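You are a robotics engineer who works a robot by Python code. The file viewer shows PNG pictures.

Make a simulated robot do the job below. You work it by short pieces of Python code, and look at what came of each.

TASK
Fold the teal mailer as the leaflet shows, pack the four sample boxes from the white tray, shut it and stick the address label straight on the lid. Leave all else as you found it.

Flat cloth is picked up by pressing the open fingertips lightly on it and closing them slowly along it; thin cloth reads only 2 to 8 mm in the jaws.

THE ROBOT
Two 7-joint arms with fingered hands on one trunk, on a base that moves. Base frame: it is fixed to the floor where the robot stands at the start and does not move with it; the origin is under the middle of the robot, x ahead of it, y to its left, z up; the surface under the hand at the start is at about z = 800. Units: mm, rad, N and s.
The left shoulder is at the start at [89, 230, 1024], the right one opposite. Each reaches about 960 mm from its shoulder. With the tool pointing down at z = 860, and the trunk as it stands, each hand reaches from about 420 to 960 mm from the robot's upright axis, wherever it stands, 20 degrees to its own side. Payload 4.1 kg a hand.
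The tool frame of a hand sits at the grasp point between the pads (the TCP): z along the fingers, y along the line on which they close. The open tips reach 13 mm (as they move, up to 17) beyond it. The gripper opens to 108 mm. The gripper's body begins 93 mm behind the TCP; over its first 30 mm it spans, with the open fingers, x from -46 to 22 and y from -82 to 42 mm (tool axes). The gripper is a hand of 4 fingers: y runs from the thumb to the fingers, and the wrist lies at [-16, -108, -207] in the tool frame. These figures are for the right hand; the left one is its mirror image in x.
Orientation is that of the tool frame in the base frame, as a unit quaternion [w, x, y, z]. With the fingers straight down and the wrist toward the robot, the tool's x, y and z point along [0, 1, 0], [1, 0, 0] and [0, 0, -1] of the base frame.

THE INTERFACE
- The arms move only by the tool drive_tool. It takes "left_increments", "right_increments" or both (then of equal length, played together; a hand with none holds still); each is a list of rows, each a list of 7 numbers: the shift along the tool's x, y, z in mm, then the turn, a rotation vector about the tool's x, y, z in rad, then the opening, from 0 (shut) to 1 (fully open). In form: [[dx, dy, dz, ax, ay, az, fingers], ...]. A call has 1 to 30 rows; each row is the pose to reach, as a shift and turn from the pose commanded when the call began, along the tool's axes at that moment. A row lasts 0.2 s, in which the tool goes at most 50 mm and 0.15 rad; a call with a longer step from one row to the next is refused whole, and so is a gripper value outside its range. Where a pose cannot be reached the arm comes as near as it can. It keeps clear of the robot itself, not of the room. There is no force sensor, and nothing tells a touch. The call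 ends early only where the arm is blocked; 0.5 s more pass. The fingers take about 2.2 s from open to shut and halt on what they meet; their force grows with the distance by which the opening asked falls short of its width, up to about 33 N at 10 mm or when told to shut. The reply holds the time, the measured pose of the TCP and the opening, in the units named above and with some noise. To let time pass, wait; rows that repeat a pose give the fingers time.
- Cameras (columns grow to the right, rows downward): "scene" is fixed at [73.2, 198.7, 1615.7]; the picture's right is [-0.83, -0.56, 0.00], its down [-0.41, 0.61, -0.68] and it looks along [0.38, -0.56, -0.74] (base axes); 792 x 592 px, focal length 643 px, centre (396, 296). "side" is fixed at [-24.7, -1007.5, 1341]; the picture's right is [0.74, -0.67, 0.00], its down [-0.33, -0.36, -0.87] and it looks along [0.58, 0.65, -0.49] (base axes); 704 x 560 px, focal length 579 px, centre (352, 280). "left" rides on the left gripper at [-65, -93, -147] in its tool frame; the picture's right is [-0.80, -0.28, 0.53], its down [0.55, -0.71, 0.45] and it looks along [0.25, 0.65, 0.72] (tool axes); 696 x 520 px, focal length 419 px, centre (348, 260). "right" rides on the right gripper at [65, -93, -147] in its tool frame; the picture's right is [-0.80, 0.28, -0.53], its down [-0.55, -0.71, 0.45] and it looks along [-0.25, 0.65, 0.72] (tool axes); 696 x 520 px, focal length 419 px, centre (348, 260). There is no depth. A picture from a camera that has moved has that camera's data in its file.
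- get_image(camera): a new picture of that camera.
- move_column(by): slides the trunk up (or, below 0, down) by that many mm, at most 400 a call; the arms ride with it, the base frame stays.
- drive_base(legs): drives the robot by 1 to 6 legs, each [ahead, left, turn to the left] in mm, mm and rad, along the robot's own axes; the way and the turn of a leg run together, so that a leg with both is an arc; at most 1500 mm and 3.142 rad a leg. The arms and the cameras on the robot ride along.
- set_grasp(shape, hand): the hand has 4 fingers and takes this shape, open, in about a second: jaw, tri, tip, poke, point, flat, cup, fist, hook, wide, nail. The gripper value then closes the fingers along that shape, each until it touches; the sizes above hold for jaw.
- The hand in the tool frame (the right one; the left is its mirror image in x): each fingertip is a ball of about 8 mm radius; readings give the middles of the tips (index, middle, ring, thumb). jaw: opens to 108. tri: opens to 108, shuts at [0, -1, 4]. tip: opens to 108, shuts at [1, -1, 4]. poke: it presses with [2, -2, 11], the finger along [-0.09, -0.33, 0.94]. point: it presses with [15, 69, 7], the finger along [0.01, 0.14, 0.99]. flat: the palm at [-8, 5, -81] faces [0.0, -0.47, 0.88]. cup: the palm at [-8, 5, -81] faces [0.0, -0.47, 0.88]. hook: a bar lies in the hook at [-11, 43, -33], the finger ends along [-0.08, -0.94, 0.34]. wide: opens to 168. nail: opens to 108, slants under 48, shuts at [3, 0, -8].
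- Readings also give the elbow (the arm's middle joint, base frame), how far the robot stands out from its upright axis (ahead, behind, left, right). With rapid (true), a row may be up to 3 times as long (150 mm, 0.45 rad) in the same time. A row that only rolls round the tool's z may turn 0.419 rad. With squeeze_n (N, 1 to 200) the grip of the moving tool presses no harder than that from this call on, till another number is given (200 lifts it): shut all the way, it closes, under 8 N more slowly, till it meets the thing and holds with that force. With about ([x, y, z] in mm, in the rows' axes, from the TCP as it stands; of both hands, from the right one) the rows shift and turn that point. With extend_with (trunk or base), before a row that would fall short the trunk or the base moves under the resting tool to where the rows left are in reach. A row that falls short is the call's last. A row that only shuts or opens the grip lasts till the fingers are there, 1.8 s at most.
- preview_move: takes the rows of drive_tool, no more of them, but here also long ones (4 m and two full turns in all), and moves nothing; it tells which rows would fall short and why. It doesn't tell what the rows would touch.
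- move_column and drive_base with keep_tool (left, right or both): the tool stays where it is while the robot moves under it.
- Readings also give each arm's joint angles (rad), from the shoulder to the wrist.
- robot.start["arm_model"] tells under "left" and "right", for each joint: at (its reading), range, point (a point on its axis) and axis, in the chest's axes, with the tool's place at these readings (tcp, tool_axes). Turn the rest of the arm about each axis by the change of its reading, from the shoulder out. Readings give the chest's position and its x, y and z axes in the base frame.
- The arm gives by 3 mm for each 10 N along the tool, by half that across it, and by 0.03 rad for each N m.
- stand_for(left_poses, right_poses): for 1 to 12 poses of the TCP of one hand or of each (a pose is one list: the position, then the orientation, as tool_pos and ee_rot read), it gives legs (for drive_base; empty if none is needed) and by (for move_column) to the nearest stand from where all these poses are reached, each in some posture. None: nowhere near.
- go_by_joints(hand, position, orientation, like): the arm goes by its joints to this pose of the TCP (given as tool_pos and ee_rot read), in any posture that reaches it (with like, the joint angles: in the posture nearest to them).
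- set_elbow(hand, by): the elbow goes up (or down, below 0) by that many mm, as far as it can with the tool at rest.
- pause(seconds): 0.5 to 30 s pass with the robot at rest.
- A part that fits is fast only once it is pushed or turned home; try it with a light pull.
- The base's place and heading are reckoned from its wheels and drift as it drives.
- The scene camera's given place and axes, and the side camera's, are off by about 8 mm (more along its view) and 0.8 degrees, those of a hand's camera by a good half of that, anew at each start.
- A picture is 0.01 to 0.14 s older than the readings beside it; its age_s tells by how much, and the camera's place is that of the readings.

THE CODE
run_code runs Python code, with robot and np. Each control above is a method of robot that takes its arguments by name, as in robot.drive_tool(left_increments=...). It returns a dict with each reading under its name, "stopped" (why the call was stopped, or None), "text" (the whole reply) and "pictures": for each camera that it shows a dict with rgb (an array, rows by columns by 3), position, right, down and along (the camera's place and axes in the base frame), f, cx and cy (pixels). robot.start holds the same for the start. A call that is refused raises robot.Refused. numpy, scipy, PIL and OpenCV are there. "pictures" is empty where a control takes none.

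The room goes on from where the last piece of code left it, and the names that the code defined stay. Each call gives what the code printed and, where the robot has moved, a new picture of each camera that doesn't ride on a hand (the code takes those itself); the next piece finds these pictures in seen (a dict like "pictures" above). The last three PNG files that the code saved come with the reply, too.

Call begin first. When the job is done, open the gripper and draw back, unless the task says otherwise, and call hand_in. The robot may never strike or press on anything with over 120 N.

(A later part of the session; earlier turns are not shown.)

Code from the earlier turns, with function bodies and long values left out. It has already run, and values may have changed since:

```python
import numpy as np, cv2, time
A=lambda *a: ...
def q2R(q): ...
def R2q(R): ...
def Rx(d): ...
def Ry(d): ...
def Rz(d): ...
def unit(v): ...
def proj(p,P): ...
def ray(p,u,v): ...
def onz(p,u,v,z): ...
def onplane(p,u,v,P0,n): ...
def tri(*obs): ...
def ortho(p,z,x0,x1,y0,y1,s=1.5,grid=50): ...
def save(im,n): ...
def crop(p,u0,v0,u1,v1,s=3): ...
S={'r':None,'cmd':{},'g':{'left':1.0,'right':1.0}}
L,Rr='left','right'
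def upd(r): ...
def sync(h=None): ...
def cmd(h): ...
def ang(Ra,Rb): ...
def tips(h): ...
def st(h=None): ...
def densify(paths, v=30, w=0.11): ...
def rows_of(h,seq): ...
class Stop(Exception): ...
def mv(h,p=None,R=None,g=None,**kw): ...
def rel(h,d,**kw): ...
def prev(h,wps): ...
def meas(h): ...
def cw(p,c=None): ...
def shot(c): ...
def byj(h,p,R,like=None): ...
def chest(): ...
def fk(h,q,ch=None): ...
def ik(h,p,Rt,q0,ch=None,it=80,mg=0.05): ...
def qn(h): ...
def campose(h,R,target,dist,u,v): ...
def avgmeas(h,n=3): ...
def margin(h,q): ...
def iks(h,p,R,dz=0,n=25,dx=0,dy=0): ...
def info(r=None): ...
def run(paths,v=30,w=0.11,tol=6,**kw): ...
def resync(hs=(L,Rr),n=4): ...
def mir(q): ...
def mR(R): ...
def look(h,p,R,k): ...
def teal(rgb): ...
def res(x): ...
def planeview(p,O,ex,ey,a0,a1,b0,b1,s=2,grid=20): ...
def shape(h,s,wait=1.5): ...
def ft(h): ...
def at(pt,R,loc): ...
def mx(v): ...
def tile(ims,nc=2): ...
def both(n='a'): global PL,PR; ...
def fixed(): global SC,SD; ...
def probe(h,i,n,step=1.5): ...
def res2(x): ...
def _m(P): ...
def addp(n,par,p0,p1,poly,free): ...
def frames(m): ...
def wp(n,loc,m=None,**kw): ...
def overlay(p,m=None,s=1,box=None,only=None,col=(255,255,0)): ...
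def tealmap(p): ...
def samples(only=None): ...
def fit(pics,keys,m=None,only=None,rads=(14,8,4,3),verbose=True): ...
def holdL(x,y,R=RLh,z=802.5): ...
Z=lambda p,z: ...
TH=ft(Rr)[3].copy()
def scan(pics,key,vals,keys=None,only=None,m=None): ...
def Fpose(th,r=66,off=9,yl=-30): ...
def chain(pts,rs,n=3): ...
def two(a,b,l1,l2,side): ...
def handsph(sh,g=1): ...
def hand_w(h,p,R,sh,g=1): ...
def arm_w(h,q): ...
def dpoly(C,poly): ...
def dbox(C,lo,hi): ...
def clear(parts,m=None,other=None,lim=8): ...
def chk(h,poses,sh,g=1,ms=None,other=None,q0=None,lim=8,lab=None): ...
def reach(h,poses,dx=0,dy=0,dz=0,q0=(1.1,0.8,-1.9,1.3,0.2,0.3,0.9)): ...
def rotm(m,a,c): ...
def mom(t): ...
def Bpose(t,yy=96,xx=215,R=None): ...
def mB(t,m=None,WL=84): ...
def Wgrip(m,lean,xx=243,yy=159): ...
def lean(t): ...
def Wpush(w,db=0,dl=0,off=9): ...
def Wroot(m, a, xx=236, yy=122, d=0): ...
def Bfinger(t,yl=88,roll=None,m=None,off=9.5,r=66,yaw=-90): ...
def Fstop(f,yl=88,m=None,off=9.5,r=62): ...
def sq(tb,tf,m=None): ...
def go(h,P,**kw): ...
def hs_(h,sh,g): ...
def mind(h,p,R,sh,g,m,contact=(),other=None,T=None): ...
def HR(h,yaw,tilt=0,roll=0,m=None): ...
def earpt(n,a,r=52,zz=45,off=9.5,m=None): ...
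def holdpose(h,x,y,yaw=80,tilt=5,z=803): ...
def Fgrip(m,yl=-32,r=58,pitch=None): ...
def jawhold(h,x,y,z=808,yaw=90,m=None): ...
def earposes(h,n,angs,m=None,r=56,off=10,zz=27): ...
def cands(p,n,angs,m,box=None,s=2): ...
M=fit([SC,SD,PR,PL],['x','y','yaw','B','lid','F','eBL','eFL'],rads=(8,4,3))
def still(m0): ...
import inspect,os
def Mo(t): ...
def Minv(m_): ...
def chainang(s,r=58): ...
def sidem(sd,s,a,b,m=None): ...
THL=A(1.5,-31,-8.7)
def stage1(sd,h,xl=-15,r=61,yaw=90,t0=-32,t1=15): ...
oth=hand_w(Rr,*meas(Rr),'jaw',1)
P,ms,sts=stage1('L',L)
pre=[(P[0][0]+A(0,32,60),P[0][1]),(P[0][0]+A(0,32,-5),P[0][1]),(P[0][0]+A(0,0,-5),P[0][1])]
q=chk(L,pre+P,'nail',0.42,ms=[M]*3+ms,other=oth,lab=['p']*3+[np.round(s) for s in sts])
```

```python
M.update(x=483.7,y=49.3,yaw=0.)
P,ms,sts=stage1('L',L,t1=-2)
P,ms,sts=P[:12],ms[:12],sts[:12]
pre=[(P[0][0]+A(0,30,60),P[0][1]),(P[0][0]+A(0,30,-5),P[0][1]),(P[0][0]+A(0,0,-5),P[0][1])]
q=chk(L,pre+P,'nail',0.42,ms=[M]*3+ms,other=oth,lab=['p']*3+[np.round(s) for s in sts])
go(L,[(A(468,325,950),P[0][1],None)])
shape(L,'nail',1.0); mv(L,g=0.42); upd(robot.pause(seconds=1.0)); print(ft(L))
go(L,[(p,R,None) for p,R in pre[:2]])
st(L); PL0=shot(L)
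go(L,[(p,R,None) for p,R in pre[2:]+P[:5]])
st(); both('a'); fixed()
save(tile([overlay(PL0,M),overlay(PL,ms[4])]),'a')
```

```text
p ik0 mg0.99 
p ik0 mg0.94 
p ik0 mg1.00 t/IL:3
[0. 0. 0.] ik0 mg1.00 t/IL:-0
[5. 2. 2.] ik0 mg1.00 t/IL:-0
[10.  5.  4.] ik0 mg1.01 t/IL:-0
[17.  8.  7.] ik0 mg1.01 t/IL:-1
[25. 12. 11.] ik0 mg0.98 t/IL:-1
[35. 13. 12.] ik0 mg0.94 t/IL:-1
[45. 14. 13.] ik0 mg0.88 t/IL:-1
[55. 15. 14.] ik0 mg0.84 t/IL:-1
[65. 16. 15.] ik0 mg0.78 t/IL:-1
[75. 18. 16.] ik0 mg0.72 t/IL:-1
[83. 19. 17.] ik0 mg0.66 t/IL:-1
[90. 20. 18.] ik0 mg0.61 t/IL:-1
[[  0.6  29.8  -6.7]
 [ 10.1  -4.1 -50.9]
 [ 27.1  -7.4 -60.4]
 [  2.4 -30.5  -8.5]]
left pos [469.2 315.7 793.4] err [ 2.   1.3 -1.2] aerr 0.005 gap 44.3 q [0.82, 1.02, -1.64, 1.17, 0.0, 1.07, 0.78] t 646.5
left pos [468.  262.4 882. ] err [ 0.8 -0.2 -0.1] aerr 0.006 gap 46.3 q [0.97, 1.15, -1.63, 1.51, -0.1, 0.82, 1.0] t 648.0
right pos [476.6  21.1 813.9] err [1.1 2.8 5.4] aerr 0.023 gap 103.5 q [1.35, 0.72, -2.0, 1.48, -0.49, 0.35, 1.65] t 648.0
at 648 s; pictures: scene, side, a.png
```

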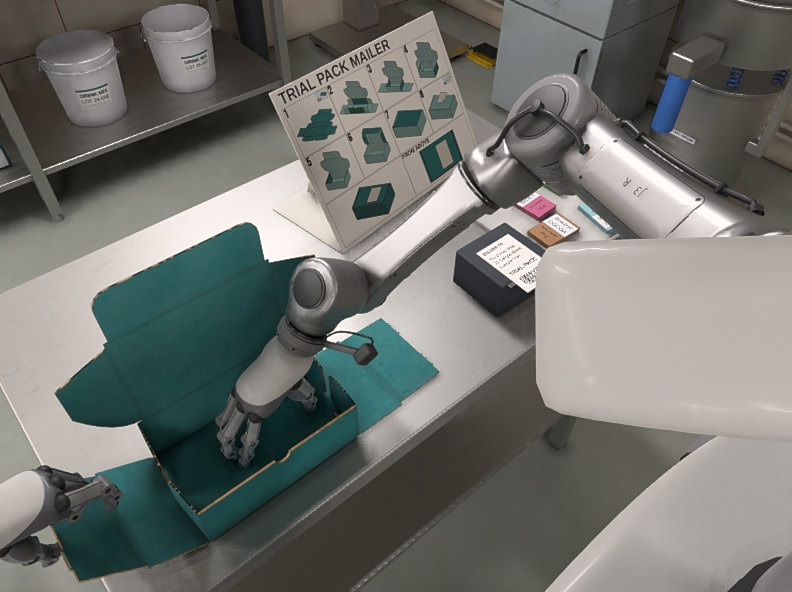

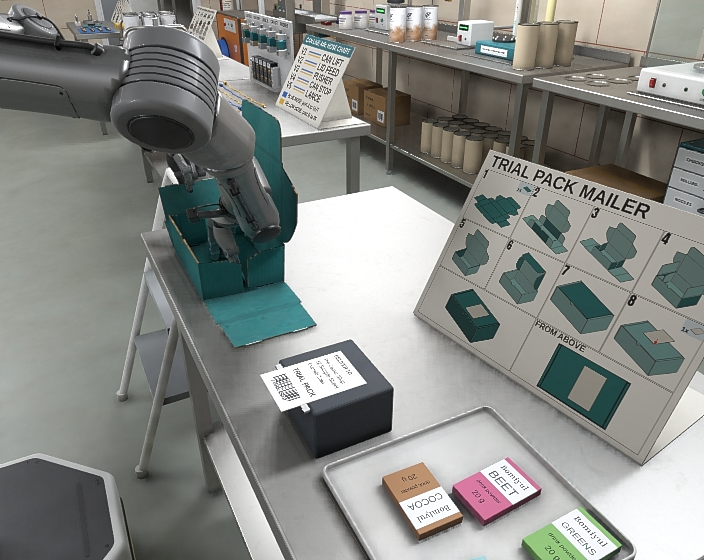

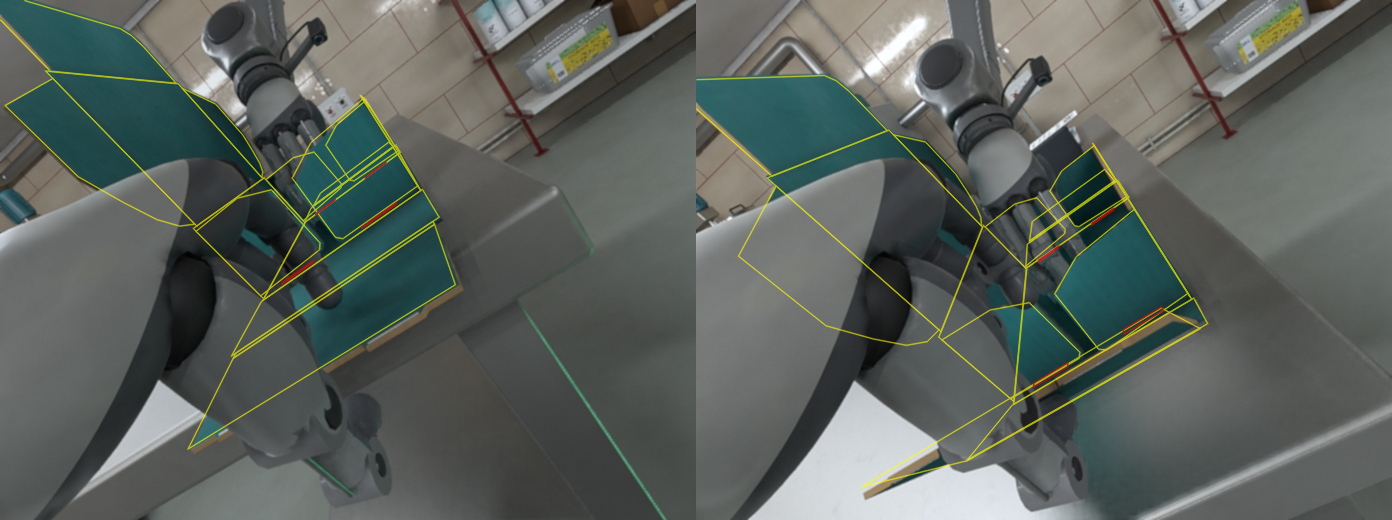

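```python
go(L,[(p,R,None) for p,R in P[5:10]])
st(); PLa=shot(L); SCa=shot('scene')
go(L,[(p,R,None) for p,R in P[10:12]])
st(); both('a'); fixed()
save(tile([overlay(PLa,ms[9]),overlay(PL,ms[11]),PR['rgb'],overlay(SC,ms[11],2,(0,300,348,560))]),'a')
```

```text
left pos [466.8 147.8 939.2] err [-0.4  1.2 -2. ] aerr 0.007 gap 45.7 q [1.4, 1.03, -1.9, 1.73, -0.32, 0.46, 1.47] t 649.5
right pos [476.3  21.  813.6] err [0.8 2.7 5.1] aerr 0.022 gap 103.5 q [1.35, 0.72, -2.0, 1.48, -0.49, 0.35, 1.65] t 649.5
left pos [467.3 105.3 934.6] err [ 0.1 -0.3  0.4] aerr 0.005 gap 46.7 q [1.52, 0.9, -2.0, 1.71, -0.35, 0.38, 1.6] t 650.5
right pos [476.6  21.1 814. ] err [1.1 2.8 5.5] aerr 0.026 gap 104.6 q [1.35, 0.72, -2.0, 1.48, -0.49, 0.35, 1.65] t 650.5
at 651 s; pictures: scene, side, a.png
```

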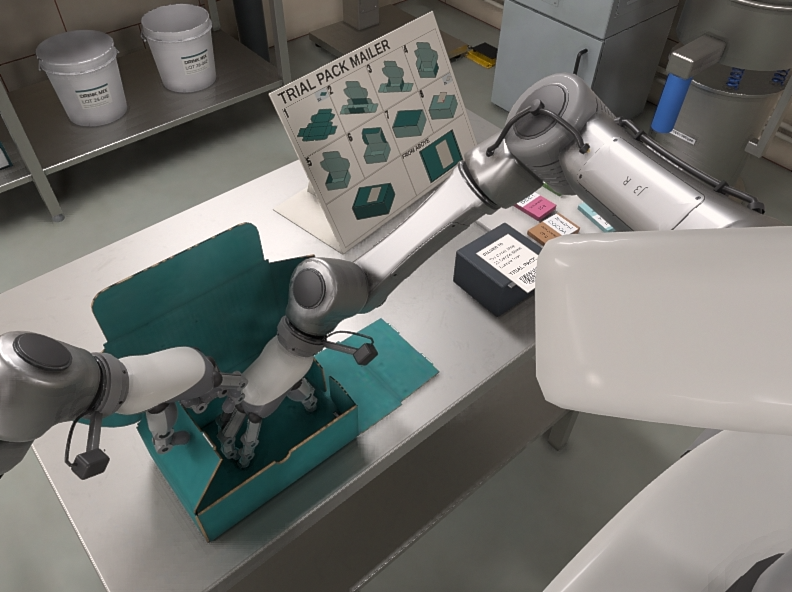

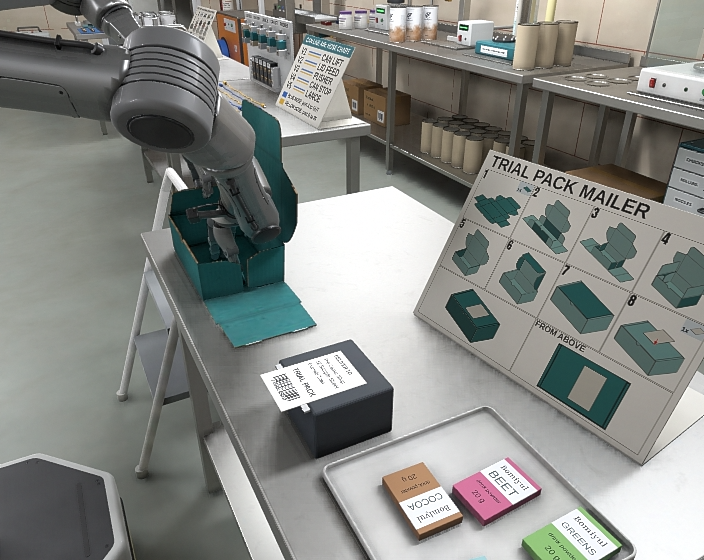

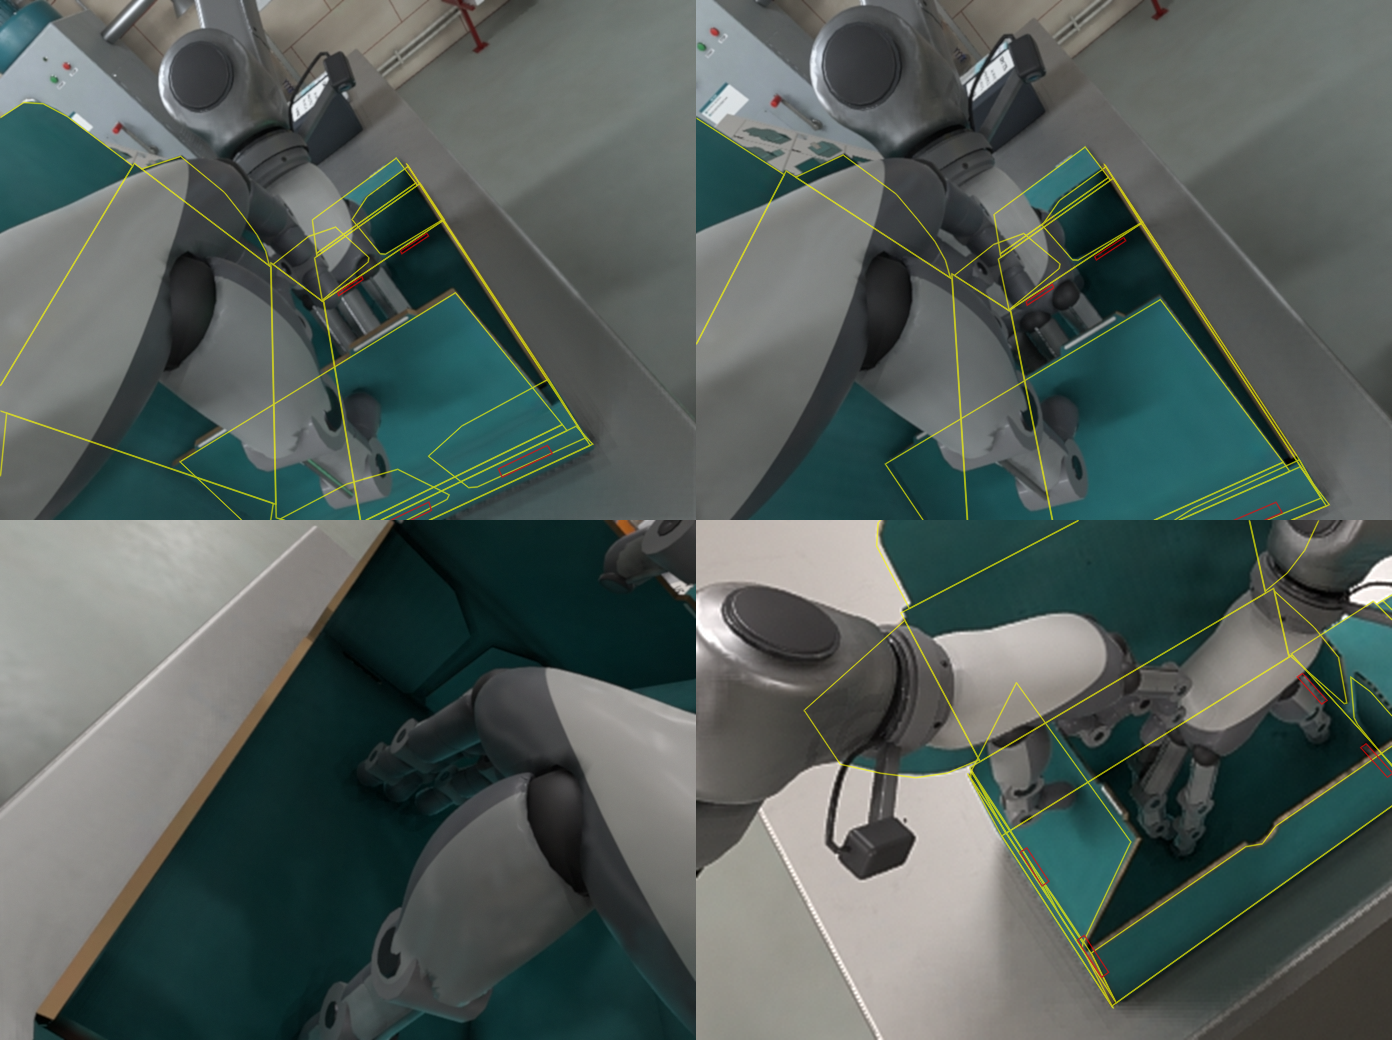

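```python
go(L,[(p,R,None) for p,R in P[10:4:-1]])
rel(L,(0,28,36)); rel(L,(0,5,30))
st(); both('a'); fixed()
M.update(SL=52,NL=0,IL=0,eFL=90,eBL=90)
m=fit([PL,SC],['SL','NL','x','y','yaw'],M,only=['SL','IL','SR','IR'],rads=(14,8,4,3))
save(tile([overlay(PL,m),overlay(SC,m,2,(0,300,348,560))]),'a')
```

```text
left pos [467.1 278.9 968.2] err [-0.1  0.7 -0.5] aerr 0.002 gap 45.2 q [1.12, 1.29, -1.65, 1.64, -0.18, 0.83, 1.17] t 654.0
right pos [476.7  21.6 814. ] err [1.2 3.3 5.5] aerr 0.023 gap 105.5 q [1.35, 0.72, -2.0, 1.48, -0.49, 0.35, 1.65] t 654.0
{'SL': 51.2, 'NL': 1.5, 'x': 484.8, 'y': 49.7, 'yaw': 0.0} n [42, 92] med 0.62
at 654 s; pictures: scene, side, a.png
```

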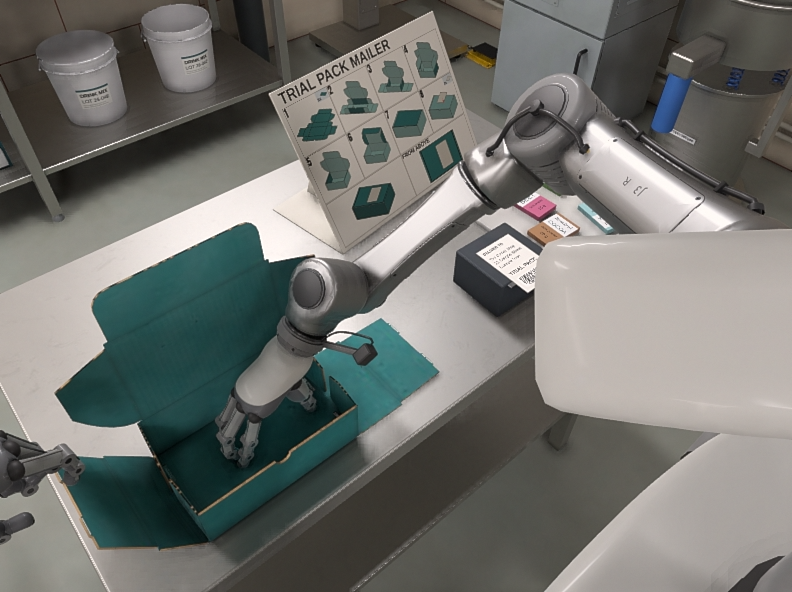

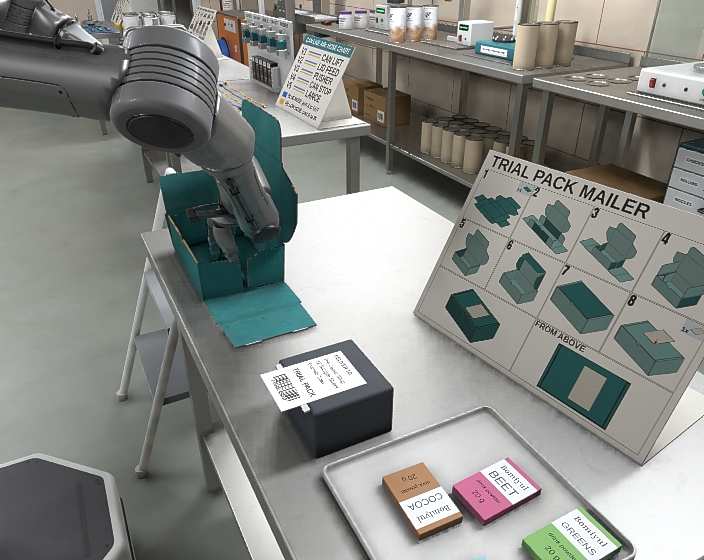

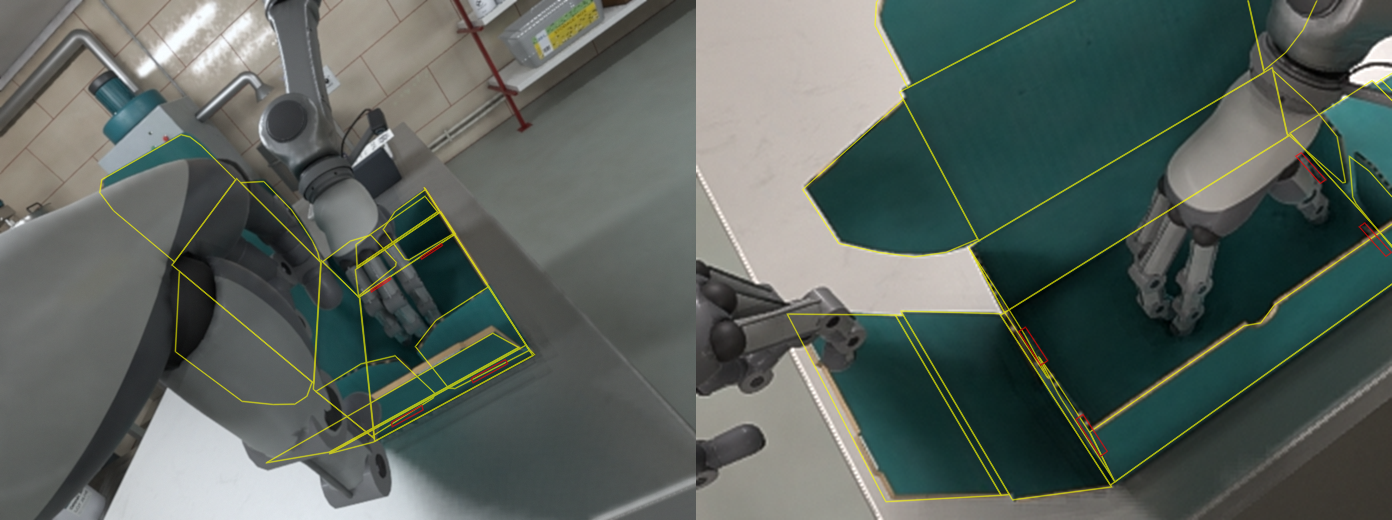

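```python
M.update(x=484.2,y=49.5,yaw=0.,SL=53)
def stage2(sd,h,xl=0,yaw=90,s0=53,rf=50,rs=47,tmax=-48):
    sg=1 if sd=='L' else -1;P=[];ms=[];mxs=-1 if h==L else 1
    sts=[(s0-8,0,0),(s0,0,0),(62,6,6),(71,11,10),(80,15,14),(90,20,18),(91,27,25),(91,34,32),(91,40,38),(91,46,44),(91,53,51),(91,60,58),(91,67,65),(90.5,74,72),(90.5,80,78),(90,85,84),(90,90,90)]
    for s,a,b in sts:
        mm=sidem(sd,s,a,b);tot=a+b
        r=np.interp(tot,[0,38,90],[56,56,rf])
        pf=wp('I'+sd,(xl,sg*(205+r),-9.3),mm);pt=wp('S'+sd,(xl,sg*(199-rs),-9.3),mm)
        d=pf-pt;D=np.linalg.norm(d);t=-np.degrees(np.arcsin(d[2]/D));g=(D/2-7.5)/54
        if tot<78: t=tmax;g=np.interp(tot,[0,38,78],[1,.9,.73])
        t=min(t,0)
        R=HR(h,yaw,t)
        P.append((at(pf,R,(-7*mxs,7.5+54*g,4)),R,float(g)));ms.append(mm)
    return P,ms,sts
P,ms,sts=stage2('L',L)
oth=hand_w(Rr,*meas(Rr),'jaw',1);oth.update(arm_w(Rr,qn(Rr)))
q=chk(L,P,'jaw',1,ms=ms,other=oth,lab=[(s,round(p[2],2)) for s,p in zip(sts,P)])
print([np.round(p[0]) for p in P]); print([round(np.degrees(np.arcsin(p[1][2,1]))) for p in P])
print([clear(oth,m_) for m_ in ms[8:]])
```

```text
((45, 0, 0), 1.0) ik0 mg0.67 i/IL:0 m/IL:0 r/IL:1
((53, 0, 0), 1.0) ik0 mg0.73 i/IL:0 m/IL:0 r/IL:1
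((62, 6, 6), 0.97) ik0 mg0.83 i/IL:0 m/IL:0 r/IL:3
((71, 11, 10), 0.94) ik0 mg0.92 i/IL:0 m/IL:0 r/IL:3
((80, 15, 14), 0.92) ik0 mg1.00 i/IL:0 m/IL:0 r/IL:4
((90, 20, 18), 0.9) ik0 mg1.07 i/IL:0 m/IL:0 r/IL:4
((91, 27, 25), 0.84) ik0 mg1.07 i/IL:0 m/IL:0 r/IL:4
((91, 34, 32), 0.78) ik0 mg1.07 i/IL:0 m/IL:0 r/IL:4
((91, 40, 38), 0.73) ik0 mg1.07 i/IL:0 m/IL:0 t/SL:1 r/IL:4 t/eFL:4 t/eBL:6
((91, 46, 44), 0.67) ik0 mg1.03 i/IL:0 m/IL:0 t/SL:1 r/IL:3 t/eFL:4 t/eBL:6
((91, 53, 51), 0.61) ik0 mg0.96 i/IL:0 m/IL:0 t/SL:0 r/IL:3 t/eFL:4 t/eBL:7
((91, 60, 58), 0.53) ik0 mg0.88 t/SL:0 i/IL:0 m/IL:0 r/IL:3 t/eFL:3 t/eBL:7
((91, 67, 65), 0.44) ik0 mg0.77 t/SL:0 i/IL:0 m/IL:0 r/IL:2 t/eFL:3 t/eBL:7
((90.5, 74, 72), 0.34) ik0 mg0.66 t/SL:0 m/IL:0 i/IL:0 r/IL:2 t/eFL:3 t/eBL:8
((90.5, 80, 78), 0.26) ik0 mg0.53 t/SL:0 i/IL:0 m/IL:0 r/IL:1 t/eFL:3
((90, 85, 84), 0.18) ik0 mg0.41 t/SL:-0 i/IL:0 m/IL:0 r/IL:1 t/eFL:3
((90, 90, 90), 0.09) ik0 mg0.41 t/SL:0 i/IL:0 m/IL:0 r/IL:0 t/eFL:3 r/eBL:3 i/eFL:3 m/eBL:4 t/IL:6 i/SL:6 m/SL:6 r/SL:6 m/eFL:7
[array([477., 320., 850.]), array([477., 306., 864.]), array([477., 276., 885.]), array([477., 246., 896.]), array([477., 215., 900.]), array([477., 181., 896.]), array([477., 166., 888.]), array([477., 156., 879.]), array([477., 150., 870.]), array([477., 149., 865.]), array([477., 148., 859.]), array([477., 148., 853.]), array([477., 150., 847.]), array([477., 154., 842.]), array([477., 158., 839.]), array([477., 162., 836.]), array([477., 167., 833.])]
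[48, 48, 48, 48, 48, 48, 48, 48, 48, 43, 35, 28, 20, 13, 6, 0, 0]
['t/base:0 i/base:2 m/base:2 t/table:3 i/table:5 m/table:5 r/base:7', 't/base:0 i/base:2 m/base:2 t/table:3 i/table:5 m/table:5 r/base:7', 't/base:0 i/base:2 m/base:2 t/table:3 i/table:5 m/table:5 r/base:7', 't/base:0 i/base:2 m/base:2 t/table:3 i/table:5 m/table:5 r/base:7', 't/base:0 i/base:2 m/base:2 t/table:3 i/table:5 m/table:5 r/base:7', 't/base:0 i/base:2 m/base:2 t/table:3 i/table:5 m/table:5 r/base:7', 't/base:0 i/base:2 m/base:2 t/table:3 i/table:5 m/table:5 r/base:7', 't/base:0 i/base:2 m/base:2 t/table:3 i/table:5 m/table:5 r/base:7', 't/base:0 i/base:2 m/base:2 t/table:3 i/table:5 m/table:5 r/base:7']
at 654 s; pictures: none, as the robot has not moved
```

```python
go(L,[(A(475,345,965),HR(L,90,-30),None)])
shape(L,'jaw',1.5)
pre=[(P[0][0]+A(0,20,70),P[0][1],1.),(P[0][0]+A(0,10,0),P[0][1],1.)]
chk(L,pre,'jaw',1,ms=M,other=oth)
go(L,pre+P[:6]); st(); PLa=shot(L)
go(L,P[6:10]); st(); print(ft(L))
both('a'); fixed()
save(tile([overlay(PLa,ms[5]),overlay(PL,ms[9]),overlay(PR,ms[9]),overlay(SC,ms[9],2,(0,300,348,560))]),'a')
```

```text
0 ik0 mg0.70 
1 ik0 mg0.64 t/ladder:3
left pos [477.6 183.4 894.3] err [ 0.4  2.6 -1.2] aerr 0.002 gap 98.2 q [0.84, 0.96, -1.5, 1.42, 0.14, 0.95, 0.79] t 661.4
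right pos [476.5  21.5 813.8] err [1.  3.2 5.3] aerr 0.023 gap 104.3 q [1.34, 0.72, -2.0, 1.47, -0.49, 0.35, 1.64] t 661.4
STOP None ["left joints allow a turn about the tool's z of: [6.283, -3.491]"]
left pos [480.5 151.1 869.4] err [3.3 2.5 4.6] aerr 0.010 gap 46.6 q [0.88, 0.91, -1.56, 1.42, 0.12, 0.83, 0.8] t 662.7
right pos [477.   18.4 814.6] err [1.5 0.1 6.1] aerr 0.026 gap 102.3 q [1.34, 0.72, -2.0, 1.47, -0.49, 0.35, 1.64] t 662.7
Traceback (most recent call last):
  File "code101", line 6, in <module>
    go(L,P[6:10]); st(); print(ft(L))
    ~~^^^^^^^^^^^
  File "code80", line 4, in go
    return run({h:P},**kw)
Stop
at 663 s; pictures: scene, side
```

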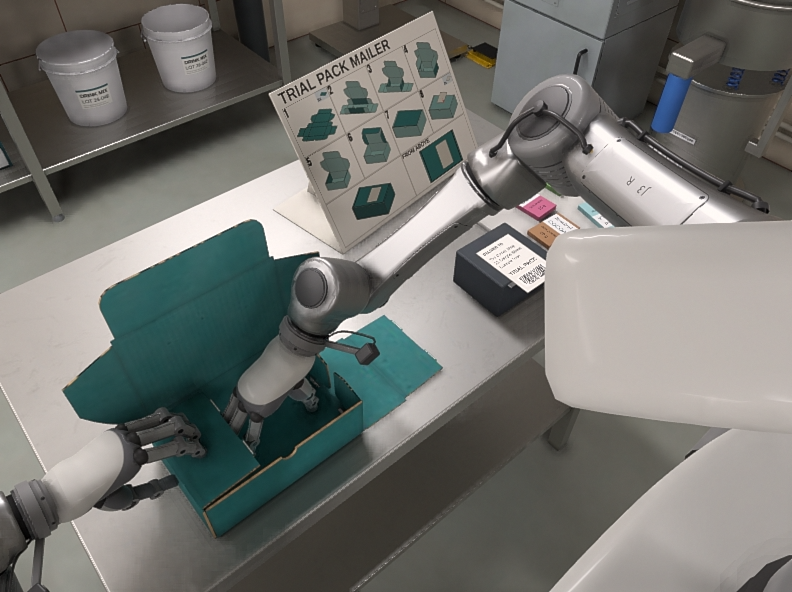

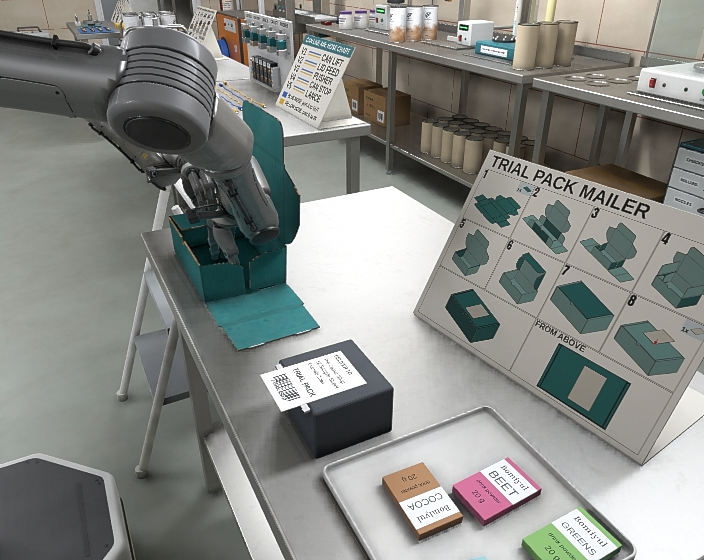

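```python
print(ft(L), tips(L)); print(ft(Rr))
both('a'); fixed()
m=fit([PL,SC,SD],['x','y','yaw'],ms[9],only=['SR','IR','T','WL'],rads=(14,8,4,3))
save(tile([overlay(PLa,ms[5]),overlay(PL,m),overlay(PR,m),overlay(SC,m,2,(0,300,348,560))]),'a')
```

```text
[[ -8.3  30.7   3.5]
 [  9.4  32.8   2.4]
 [ 28.3  36.9  -0.3]
 [  2.3 -24.6   2. ]] [[472.3 126.3 887.8]
 [490.  125.6 890.1]
 [508.9 124.5 894.9]
 [482.8 167.8 851.1]]
[[  8.2  58.5   3.7]
 [-10.4  56.6   5.2]
 [-28.2  63.1   0.2]
 [ -6.6 -60.8   1.9]]
{'x': 481.9, 'y': 38.6, 'yaw': 0.8} n [32, 131, 105] med 0.62
at 663 s; pictures: a.png
```

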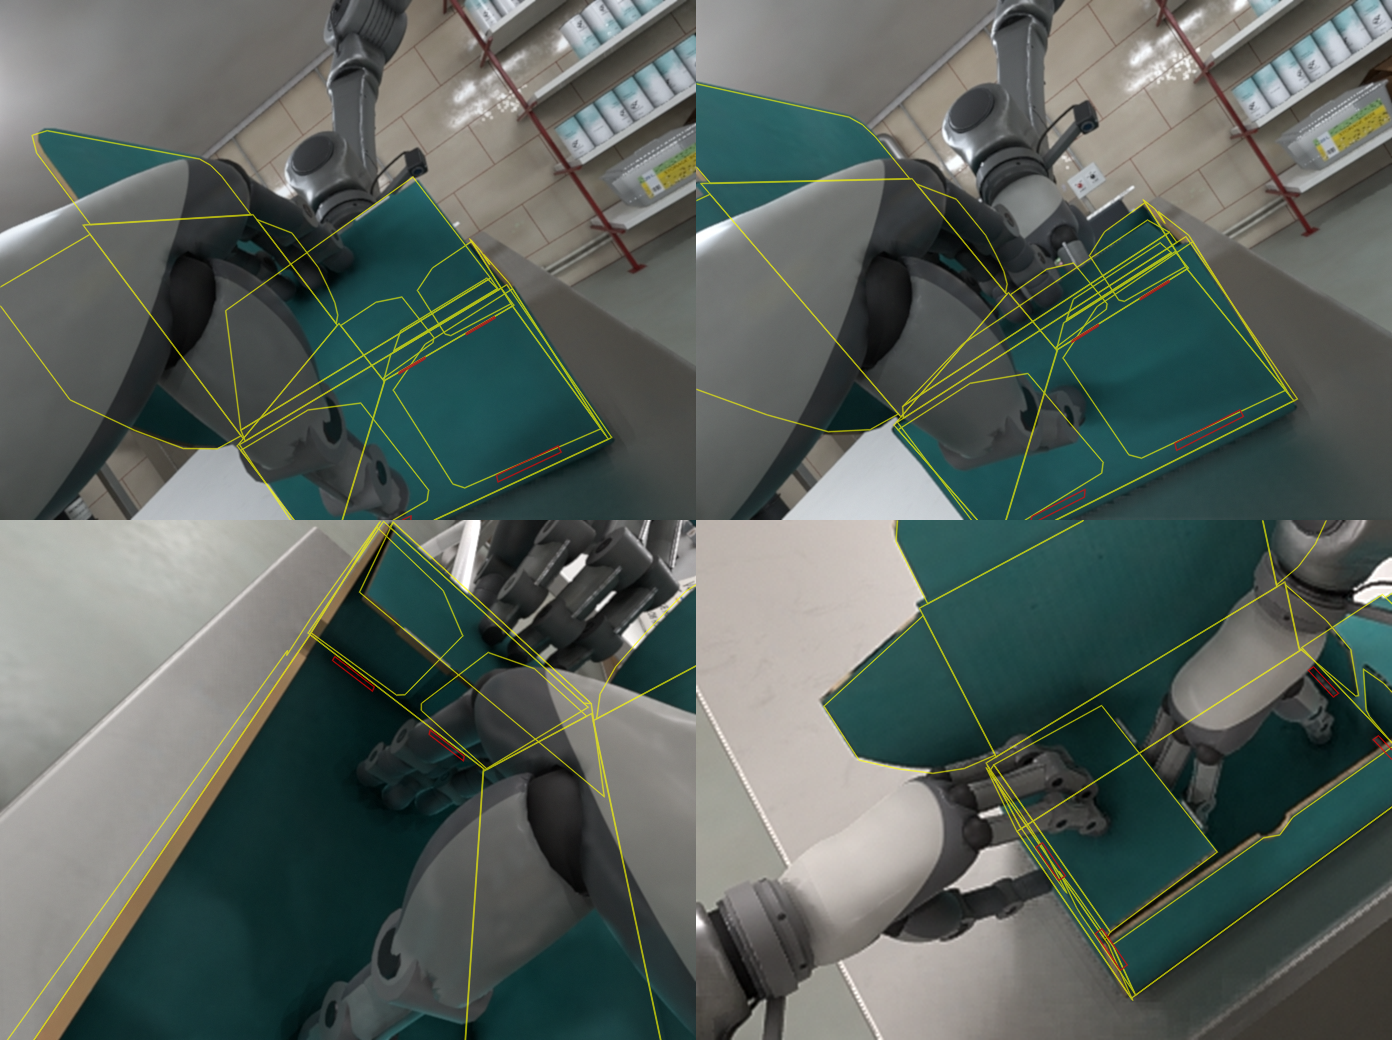

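```python
M.update(x=482.,y=38.8,yaw=0.8)
def stage3(sd,h,sts,xl=0,yaw=90,rf=32,rs=31,dg=0.04):
    sg=1 if sd=='L' else -1;P=[];ms=[];mxs=-1 if h==L else 1
    for s,a,b in sts:
        mm=sidem(sd,s,a,b)
        pf=wp('I'+sd,(xl,sg*(205+rf),-9.3),mm);pt=wp('S'+sd,(xl,sg*(199-rs),-9.3),mm)
        d=pf-pt;D=np.linalg.norm(d);t=min(0,-np.degrees(np.arcsin(d[2]/D)));g=(D/2-7.5)/54
        R=HR(h,yaw,t)
        P.append((at((pf+pt)/2,R,(0,0,3)),R,float(max(0,g-dg))));ms.append(mm)
    return P,ms
sts=[(91,53,51),(91,60,58),(91,67,65),(90.5,74,72),(90.5,80,78),(90,85,84),(90,90,90)]
P,ms=stage3('L',L,sts,xl=-3)
print([(np.round(p[0]),round(np.degrees(np.arcsin(p[1][2,1]))),round(p[2],2)) for p in P])
go(L,P[:2],w=0.07,tol=10); st(); print(ft(L),tips(L)); PRa=shot(Rr)
go(L,P[2:4],w=0.07,tol=10); st(); print(ft(L),tips(L))
both('a'); fixed()
m=fit([PL,SC,SD],['x','y','yaw'],ms[3],only=['SR','IR','T','WL'],rads=(14,8,4,3))
save(tile([PRa['rgb'],overlay(PL,m),PR['rgb'],overlay(SC,m,2,(0,300,348,560))]),'a')
```

```text
[(array([478., 145., 868.]), 36, 0.37), (array([478., 145., 864.]), 29, 0.32), (array([478., 146., 860.]), 22, 0.27), (array([477., 148., 857.]), 15, 0.21), (array([477., 150., 854.]), 9, 0.16), (array([477., 153., 852.]), 4, 0.1), (array([477., 156., 851.]), 0, 0.05)]
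STOP None ["left joints allow a turn about the tool's z of: [6.283, -3.316]"]
left pos [478.7 147.5 875.2] err [ 1.2  2.7 11.2] aerr 0.030 gap 46.3 q [1.02, 0.95, -1.66, 1.53, 0.02, 0.63, 0.95] t 664.0
right pos [475.2  15.3 815.8] err [-0.3 -3.   7.3] aerr 0.032 gap 103.6 q [1.33, 0.73, -1.99, 1.47, -0.49, 0.35, 1.63] t 664.0
Traceback (most recent call last):
  File "code103", line 14, in <module>
    go(L,P[:2],w=0.07,tol=10); st(); print(ft(L),tips(L)); PRa=shot(Rr)
    ~~^^^^^^^^^^^^^^^^^^^^^^^
  File "code80", line 4, in go
    return run({h:P},**kw)
Stop
at 664 s; pictures: scene, side
```

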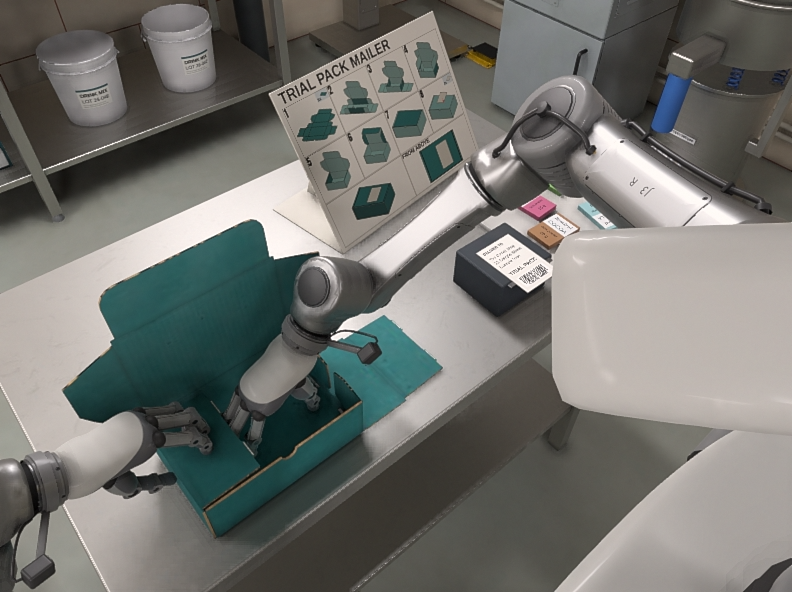

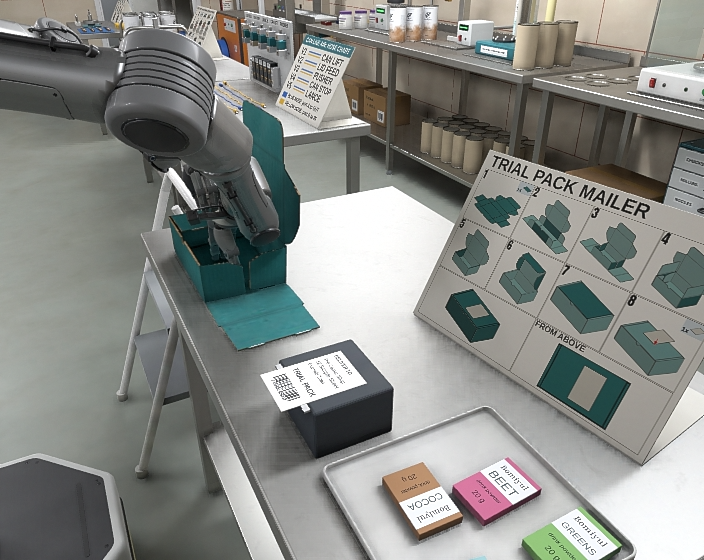

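```python
print(ft(L),tips(L))
both('a'); fixed(); PRa,PLa=PR,PL
rel(L,(0,1,7),tol=12); st()
save(tile([crop(PRa,250,0,696,260,2),crop(SC,120,360,340,550,3)]),'a')
save(tile([PLa['rgb'],crop(SD,150,150,320,320,3)]),'b')
```

```text
[[ -9.5  30.6   4.1]
 [  8.9  33.2   3.5]
 [ 27.4  26.4   0.2]
 [  2.5 -27.4   3. ]] [[469.6 119.  887.3]
 [488.1 117.3 889.2]
 [506.4 125.1 888.5]
 [480.9 169.6 858.6]]
left pos [479.5 147.8 873.7] err [1.9 2.  2.7] aerr 0.020 gap 45.6 q [1.02, 0.96, -1.67, 1.55, 0.01, 0.62, 0.96] t 664.7
right pos [475.4  14.9 815.6] err [-0.1 -3.4  7.1] aerr 0.030 gap 105.9 q [1.33, 0.73, -1.99, 1.47, -0.49, 0.35, 1.63] t 664.7
at 665 s; pictures: scene, side, a.png, b.png
```

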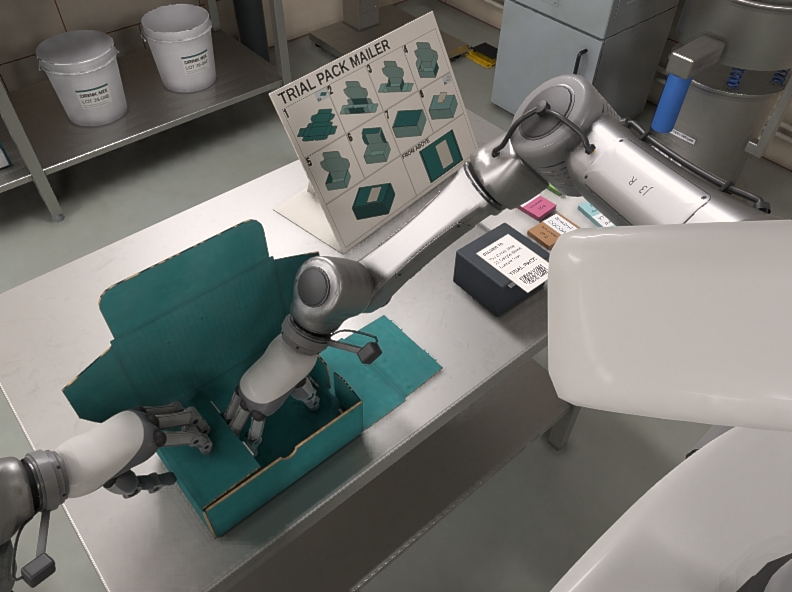

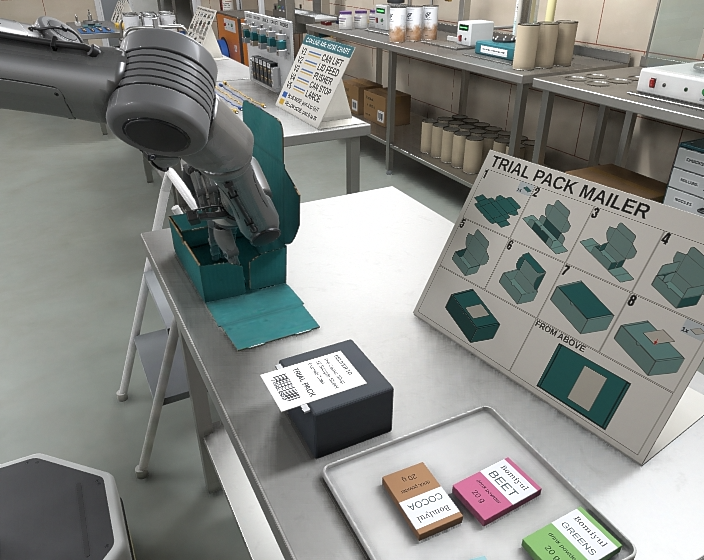

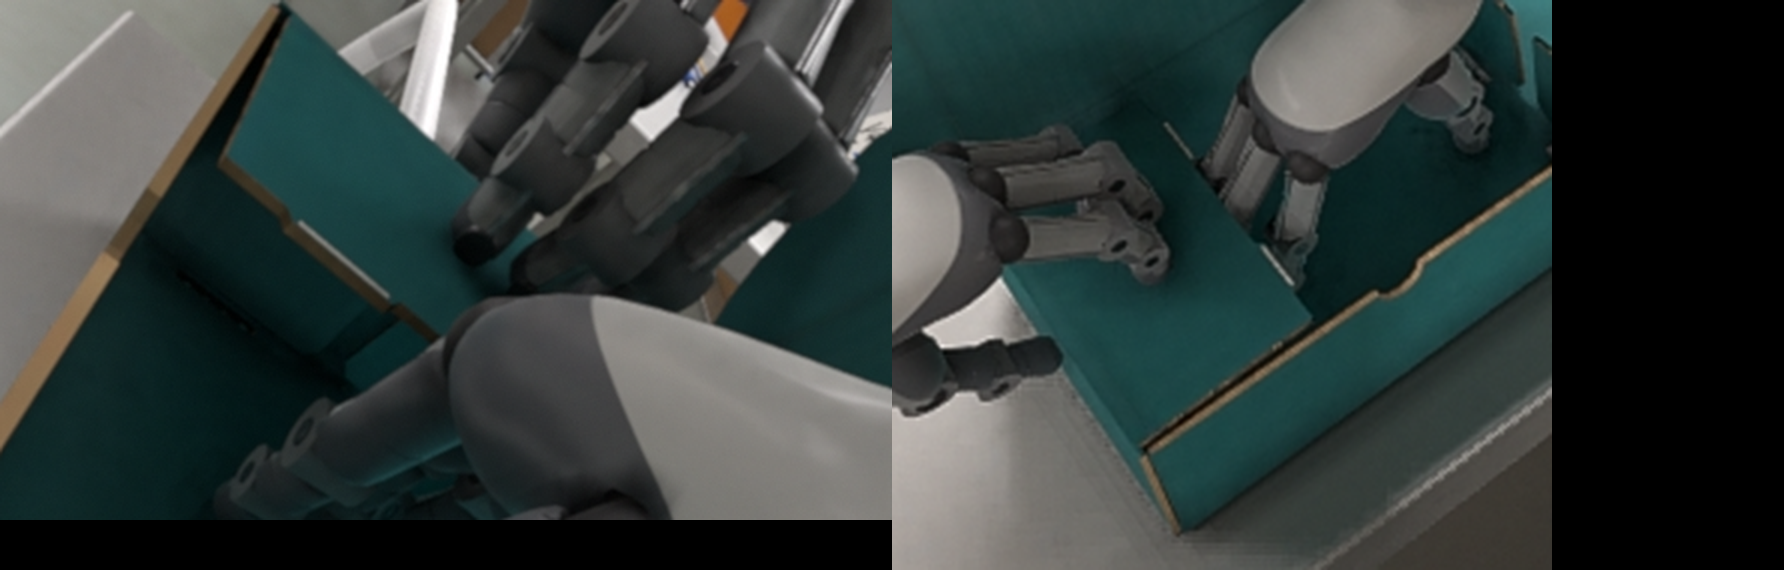

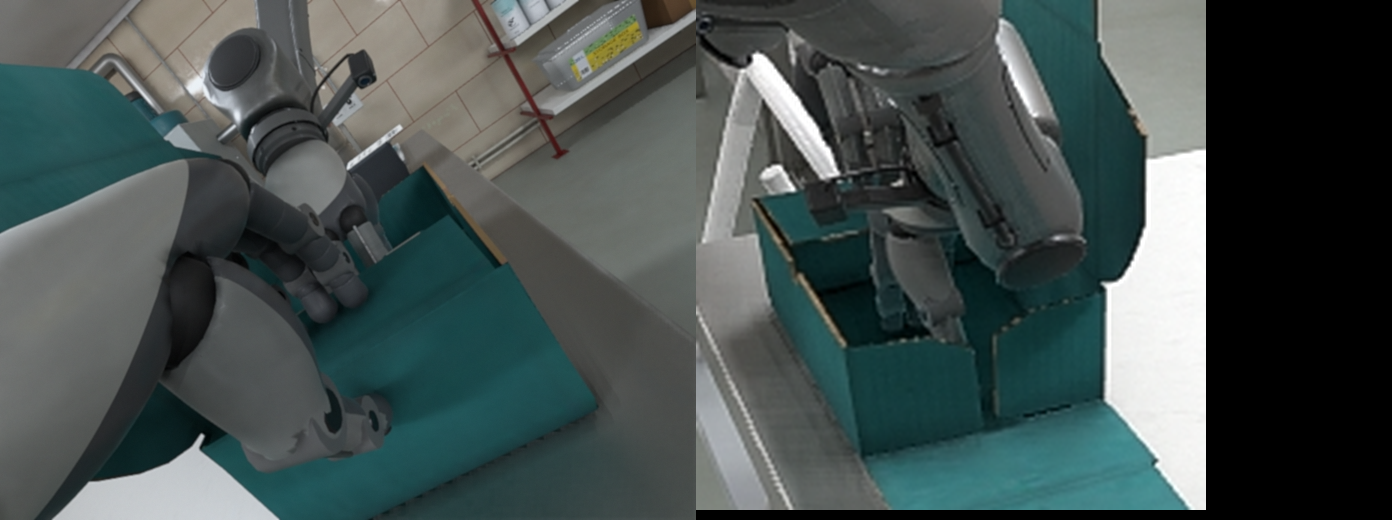

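```python
P,ms,sts=stage2('L',L)
go(L,[(P[9][0]+A(0,2,4),P[9][1],0.8)],tol=12)
go(L,[(p,R,0.8) for p,R,g in P[8:2:-1]],tol=10)
go(L,[(P[3][0]+A(0,10,40),P[3][1],0.8)])
st(); print(ft(L)); both('a'); fixed()
M.update(SL=55,NL=22,IL=20)
m=fit([PL,PR,SC,SD],['x','y','yaw','SL','NL','F','B'],M,only=['SR','IR','T','WL','SL','IL','F'],rads=(14,8,4,3))
save(tile([overlay(PL,m),overlay(PR,m),overlay(SC,m,2,(0,300,348,560)),crop(SC,0,300,348,560,2)]),'a')
```

```text
left pos [473.4 243.8 936.1] err [ 1.2 -0.9 -0.1] aerr 0.001 gap 87.0 q [0.86, 1.11, -1.5, 1.49, 0.15, 1.02, 0.83] t 669.8
right pos [476.4  21.5 814.5] err [0.9 3.2 6. ] aerr 0.025 gap 101.3 q [1.35, 0.72, -2.0, 1.48, -0.49, 0.35, 1.65] t 669.8
[[ -9.   51.    4.1]
 [ 10.   51.1   4. ]
 [ 28.1  51.6  -0.1]
 [  4.9 -51.3   3. ]]
{'x': 484.8, 'y': 38.7, 'yaw': 0.5, 'SL': 66.3, 'NL': 41.6, 'F': 89.0, 'B': 86.6} n [63, 53, 206, 167] med 0.58
at 671 s; pictures: scene, side, a.png
```

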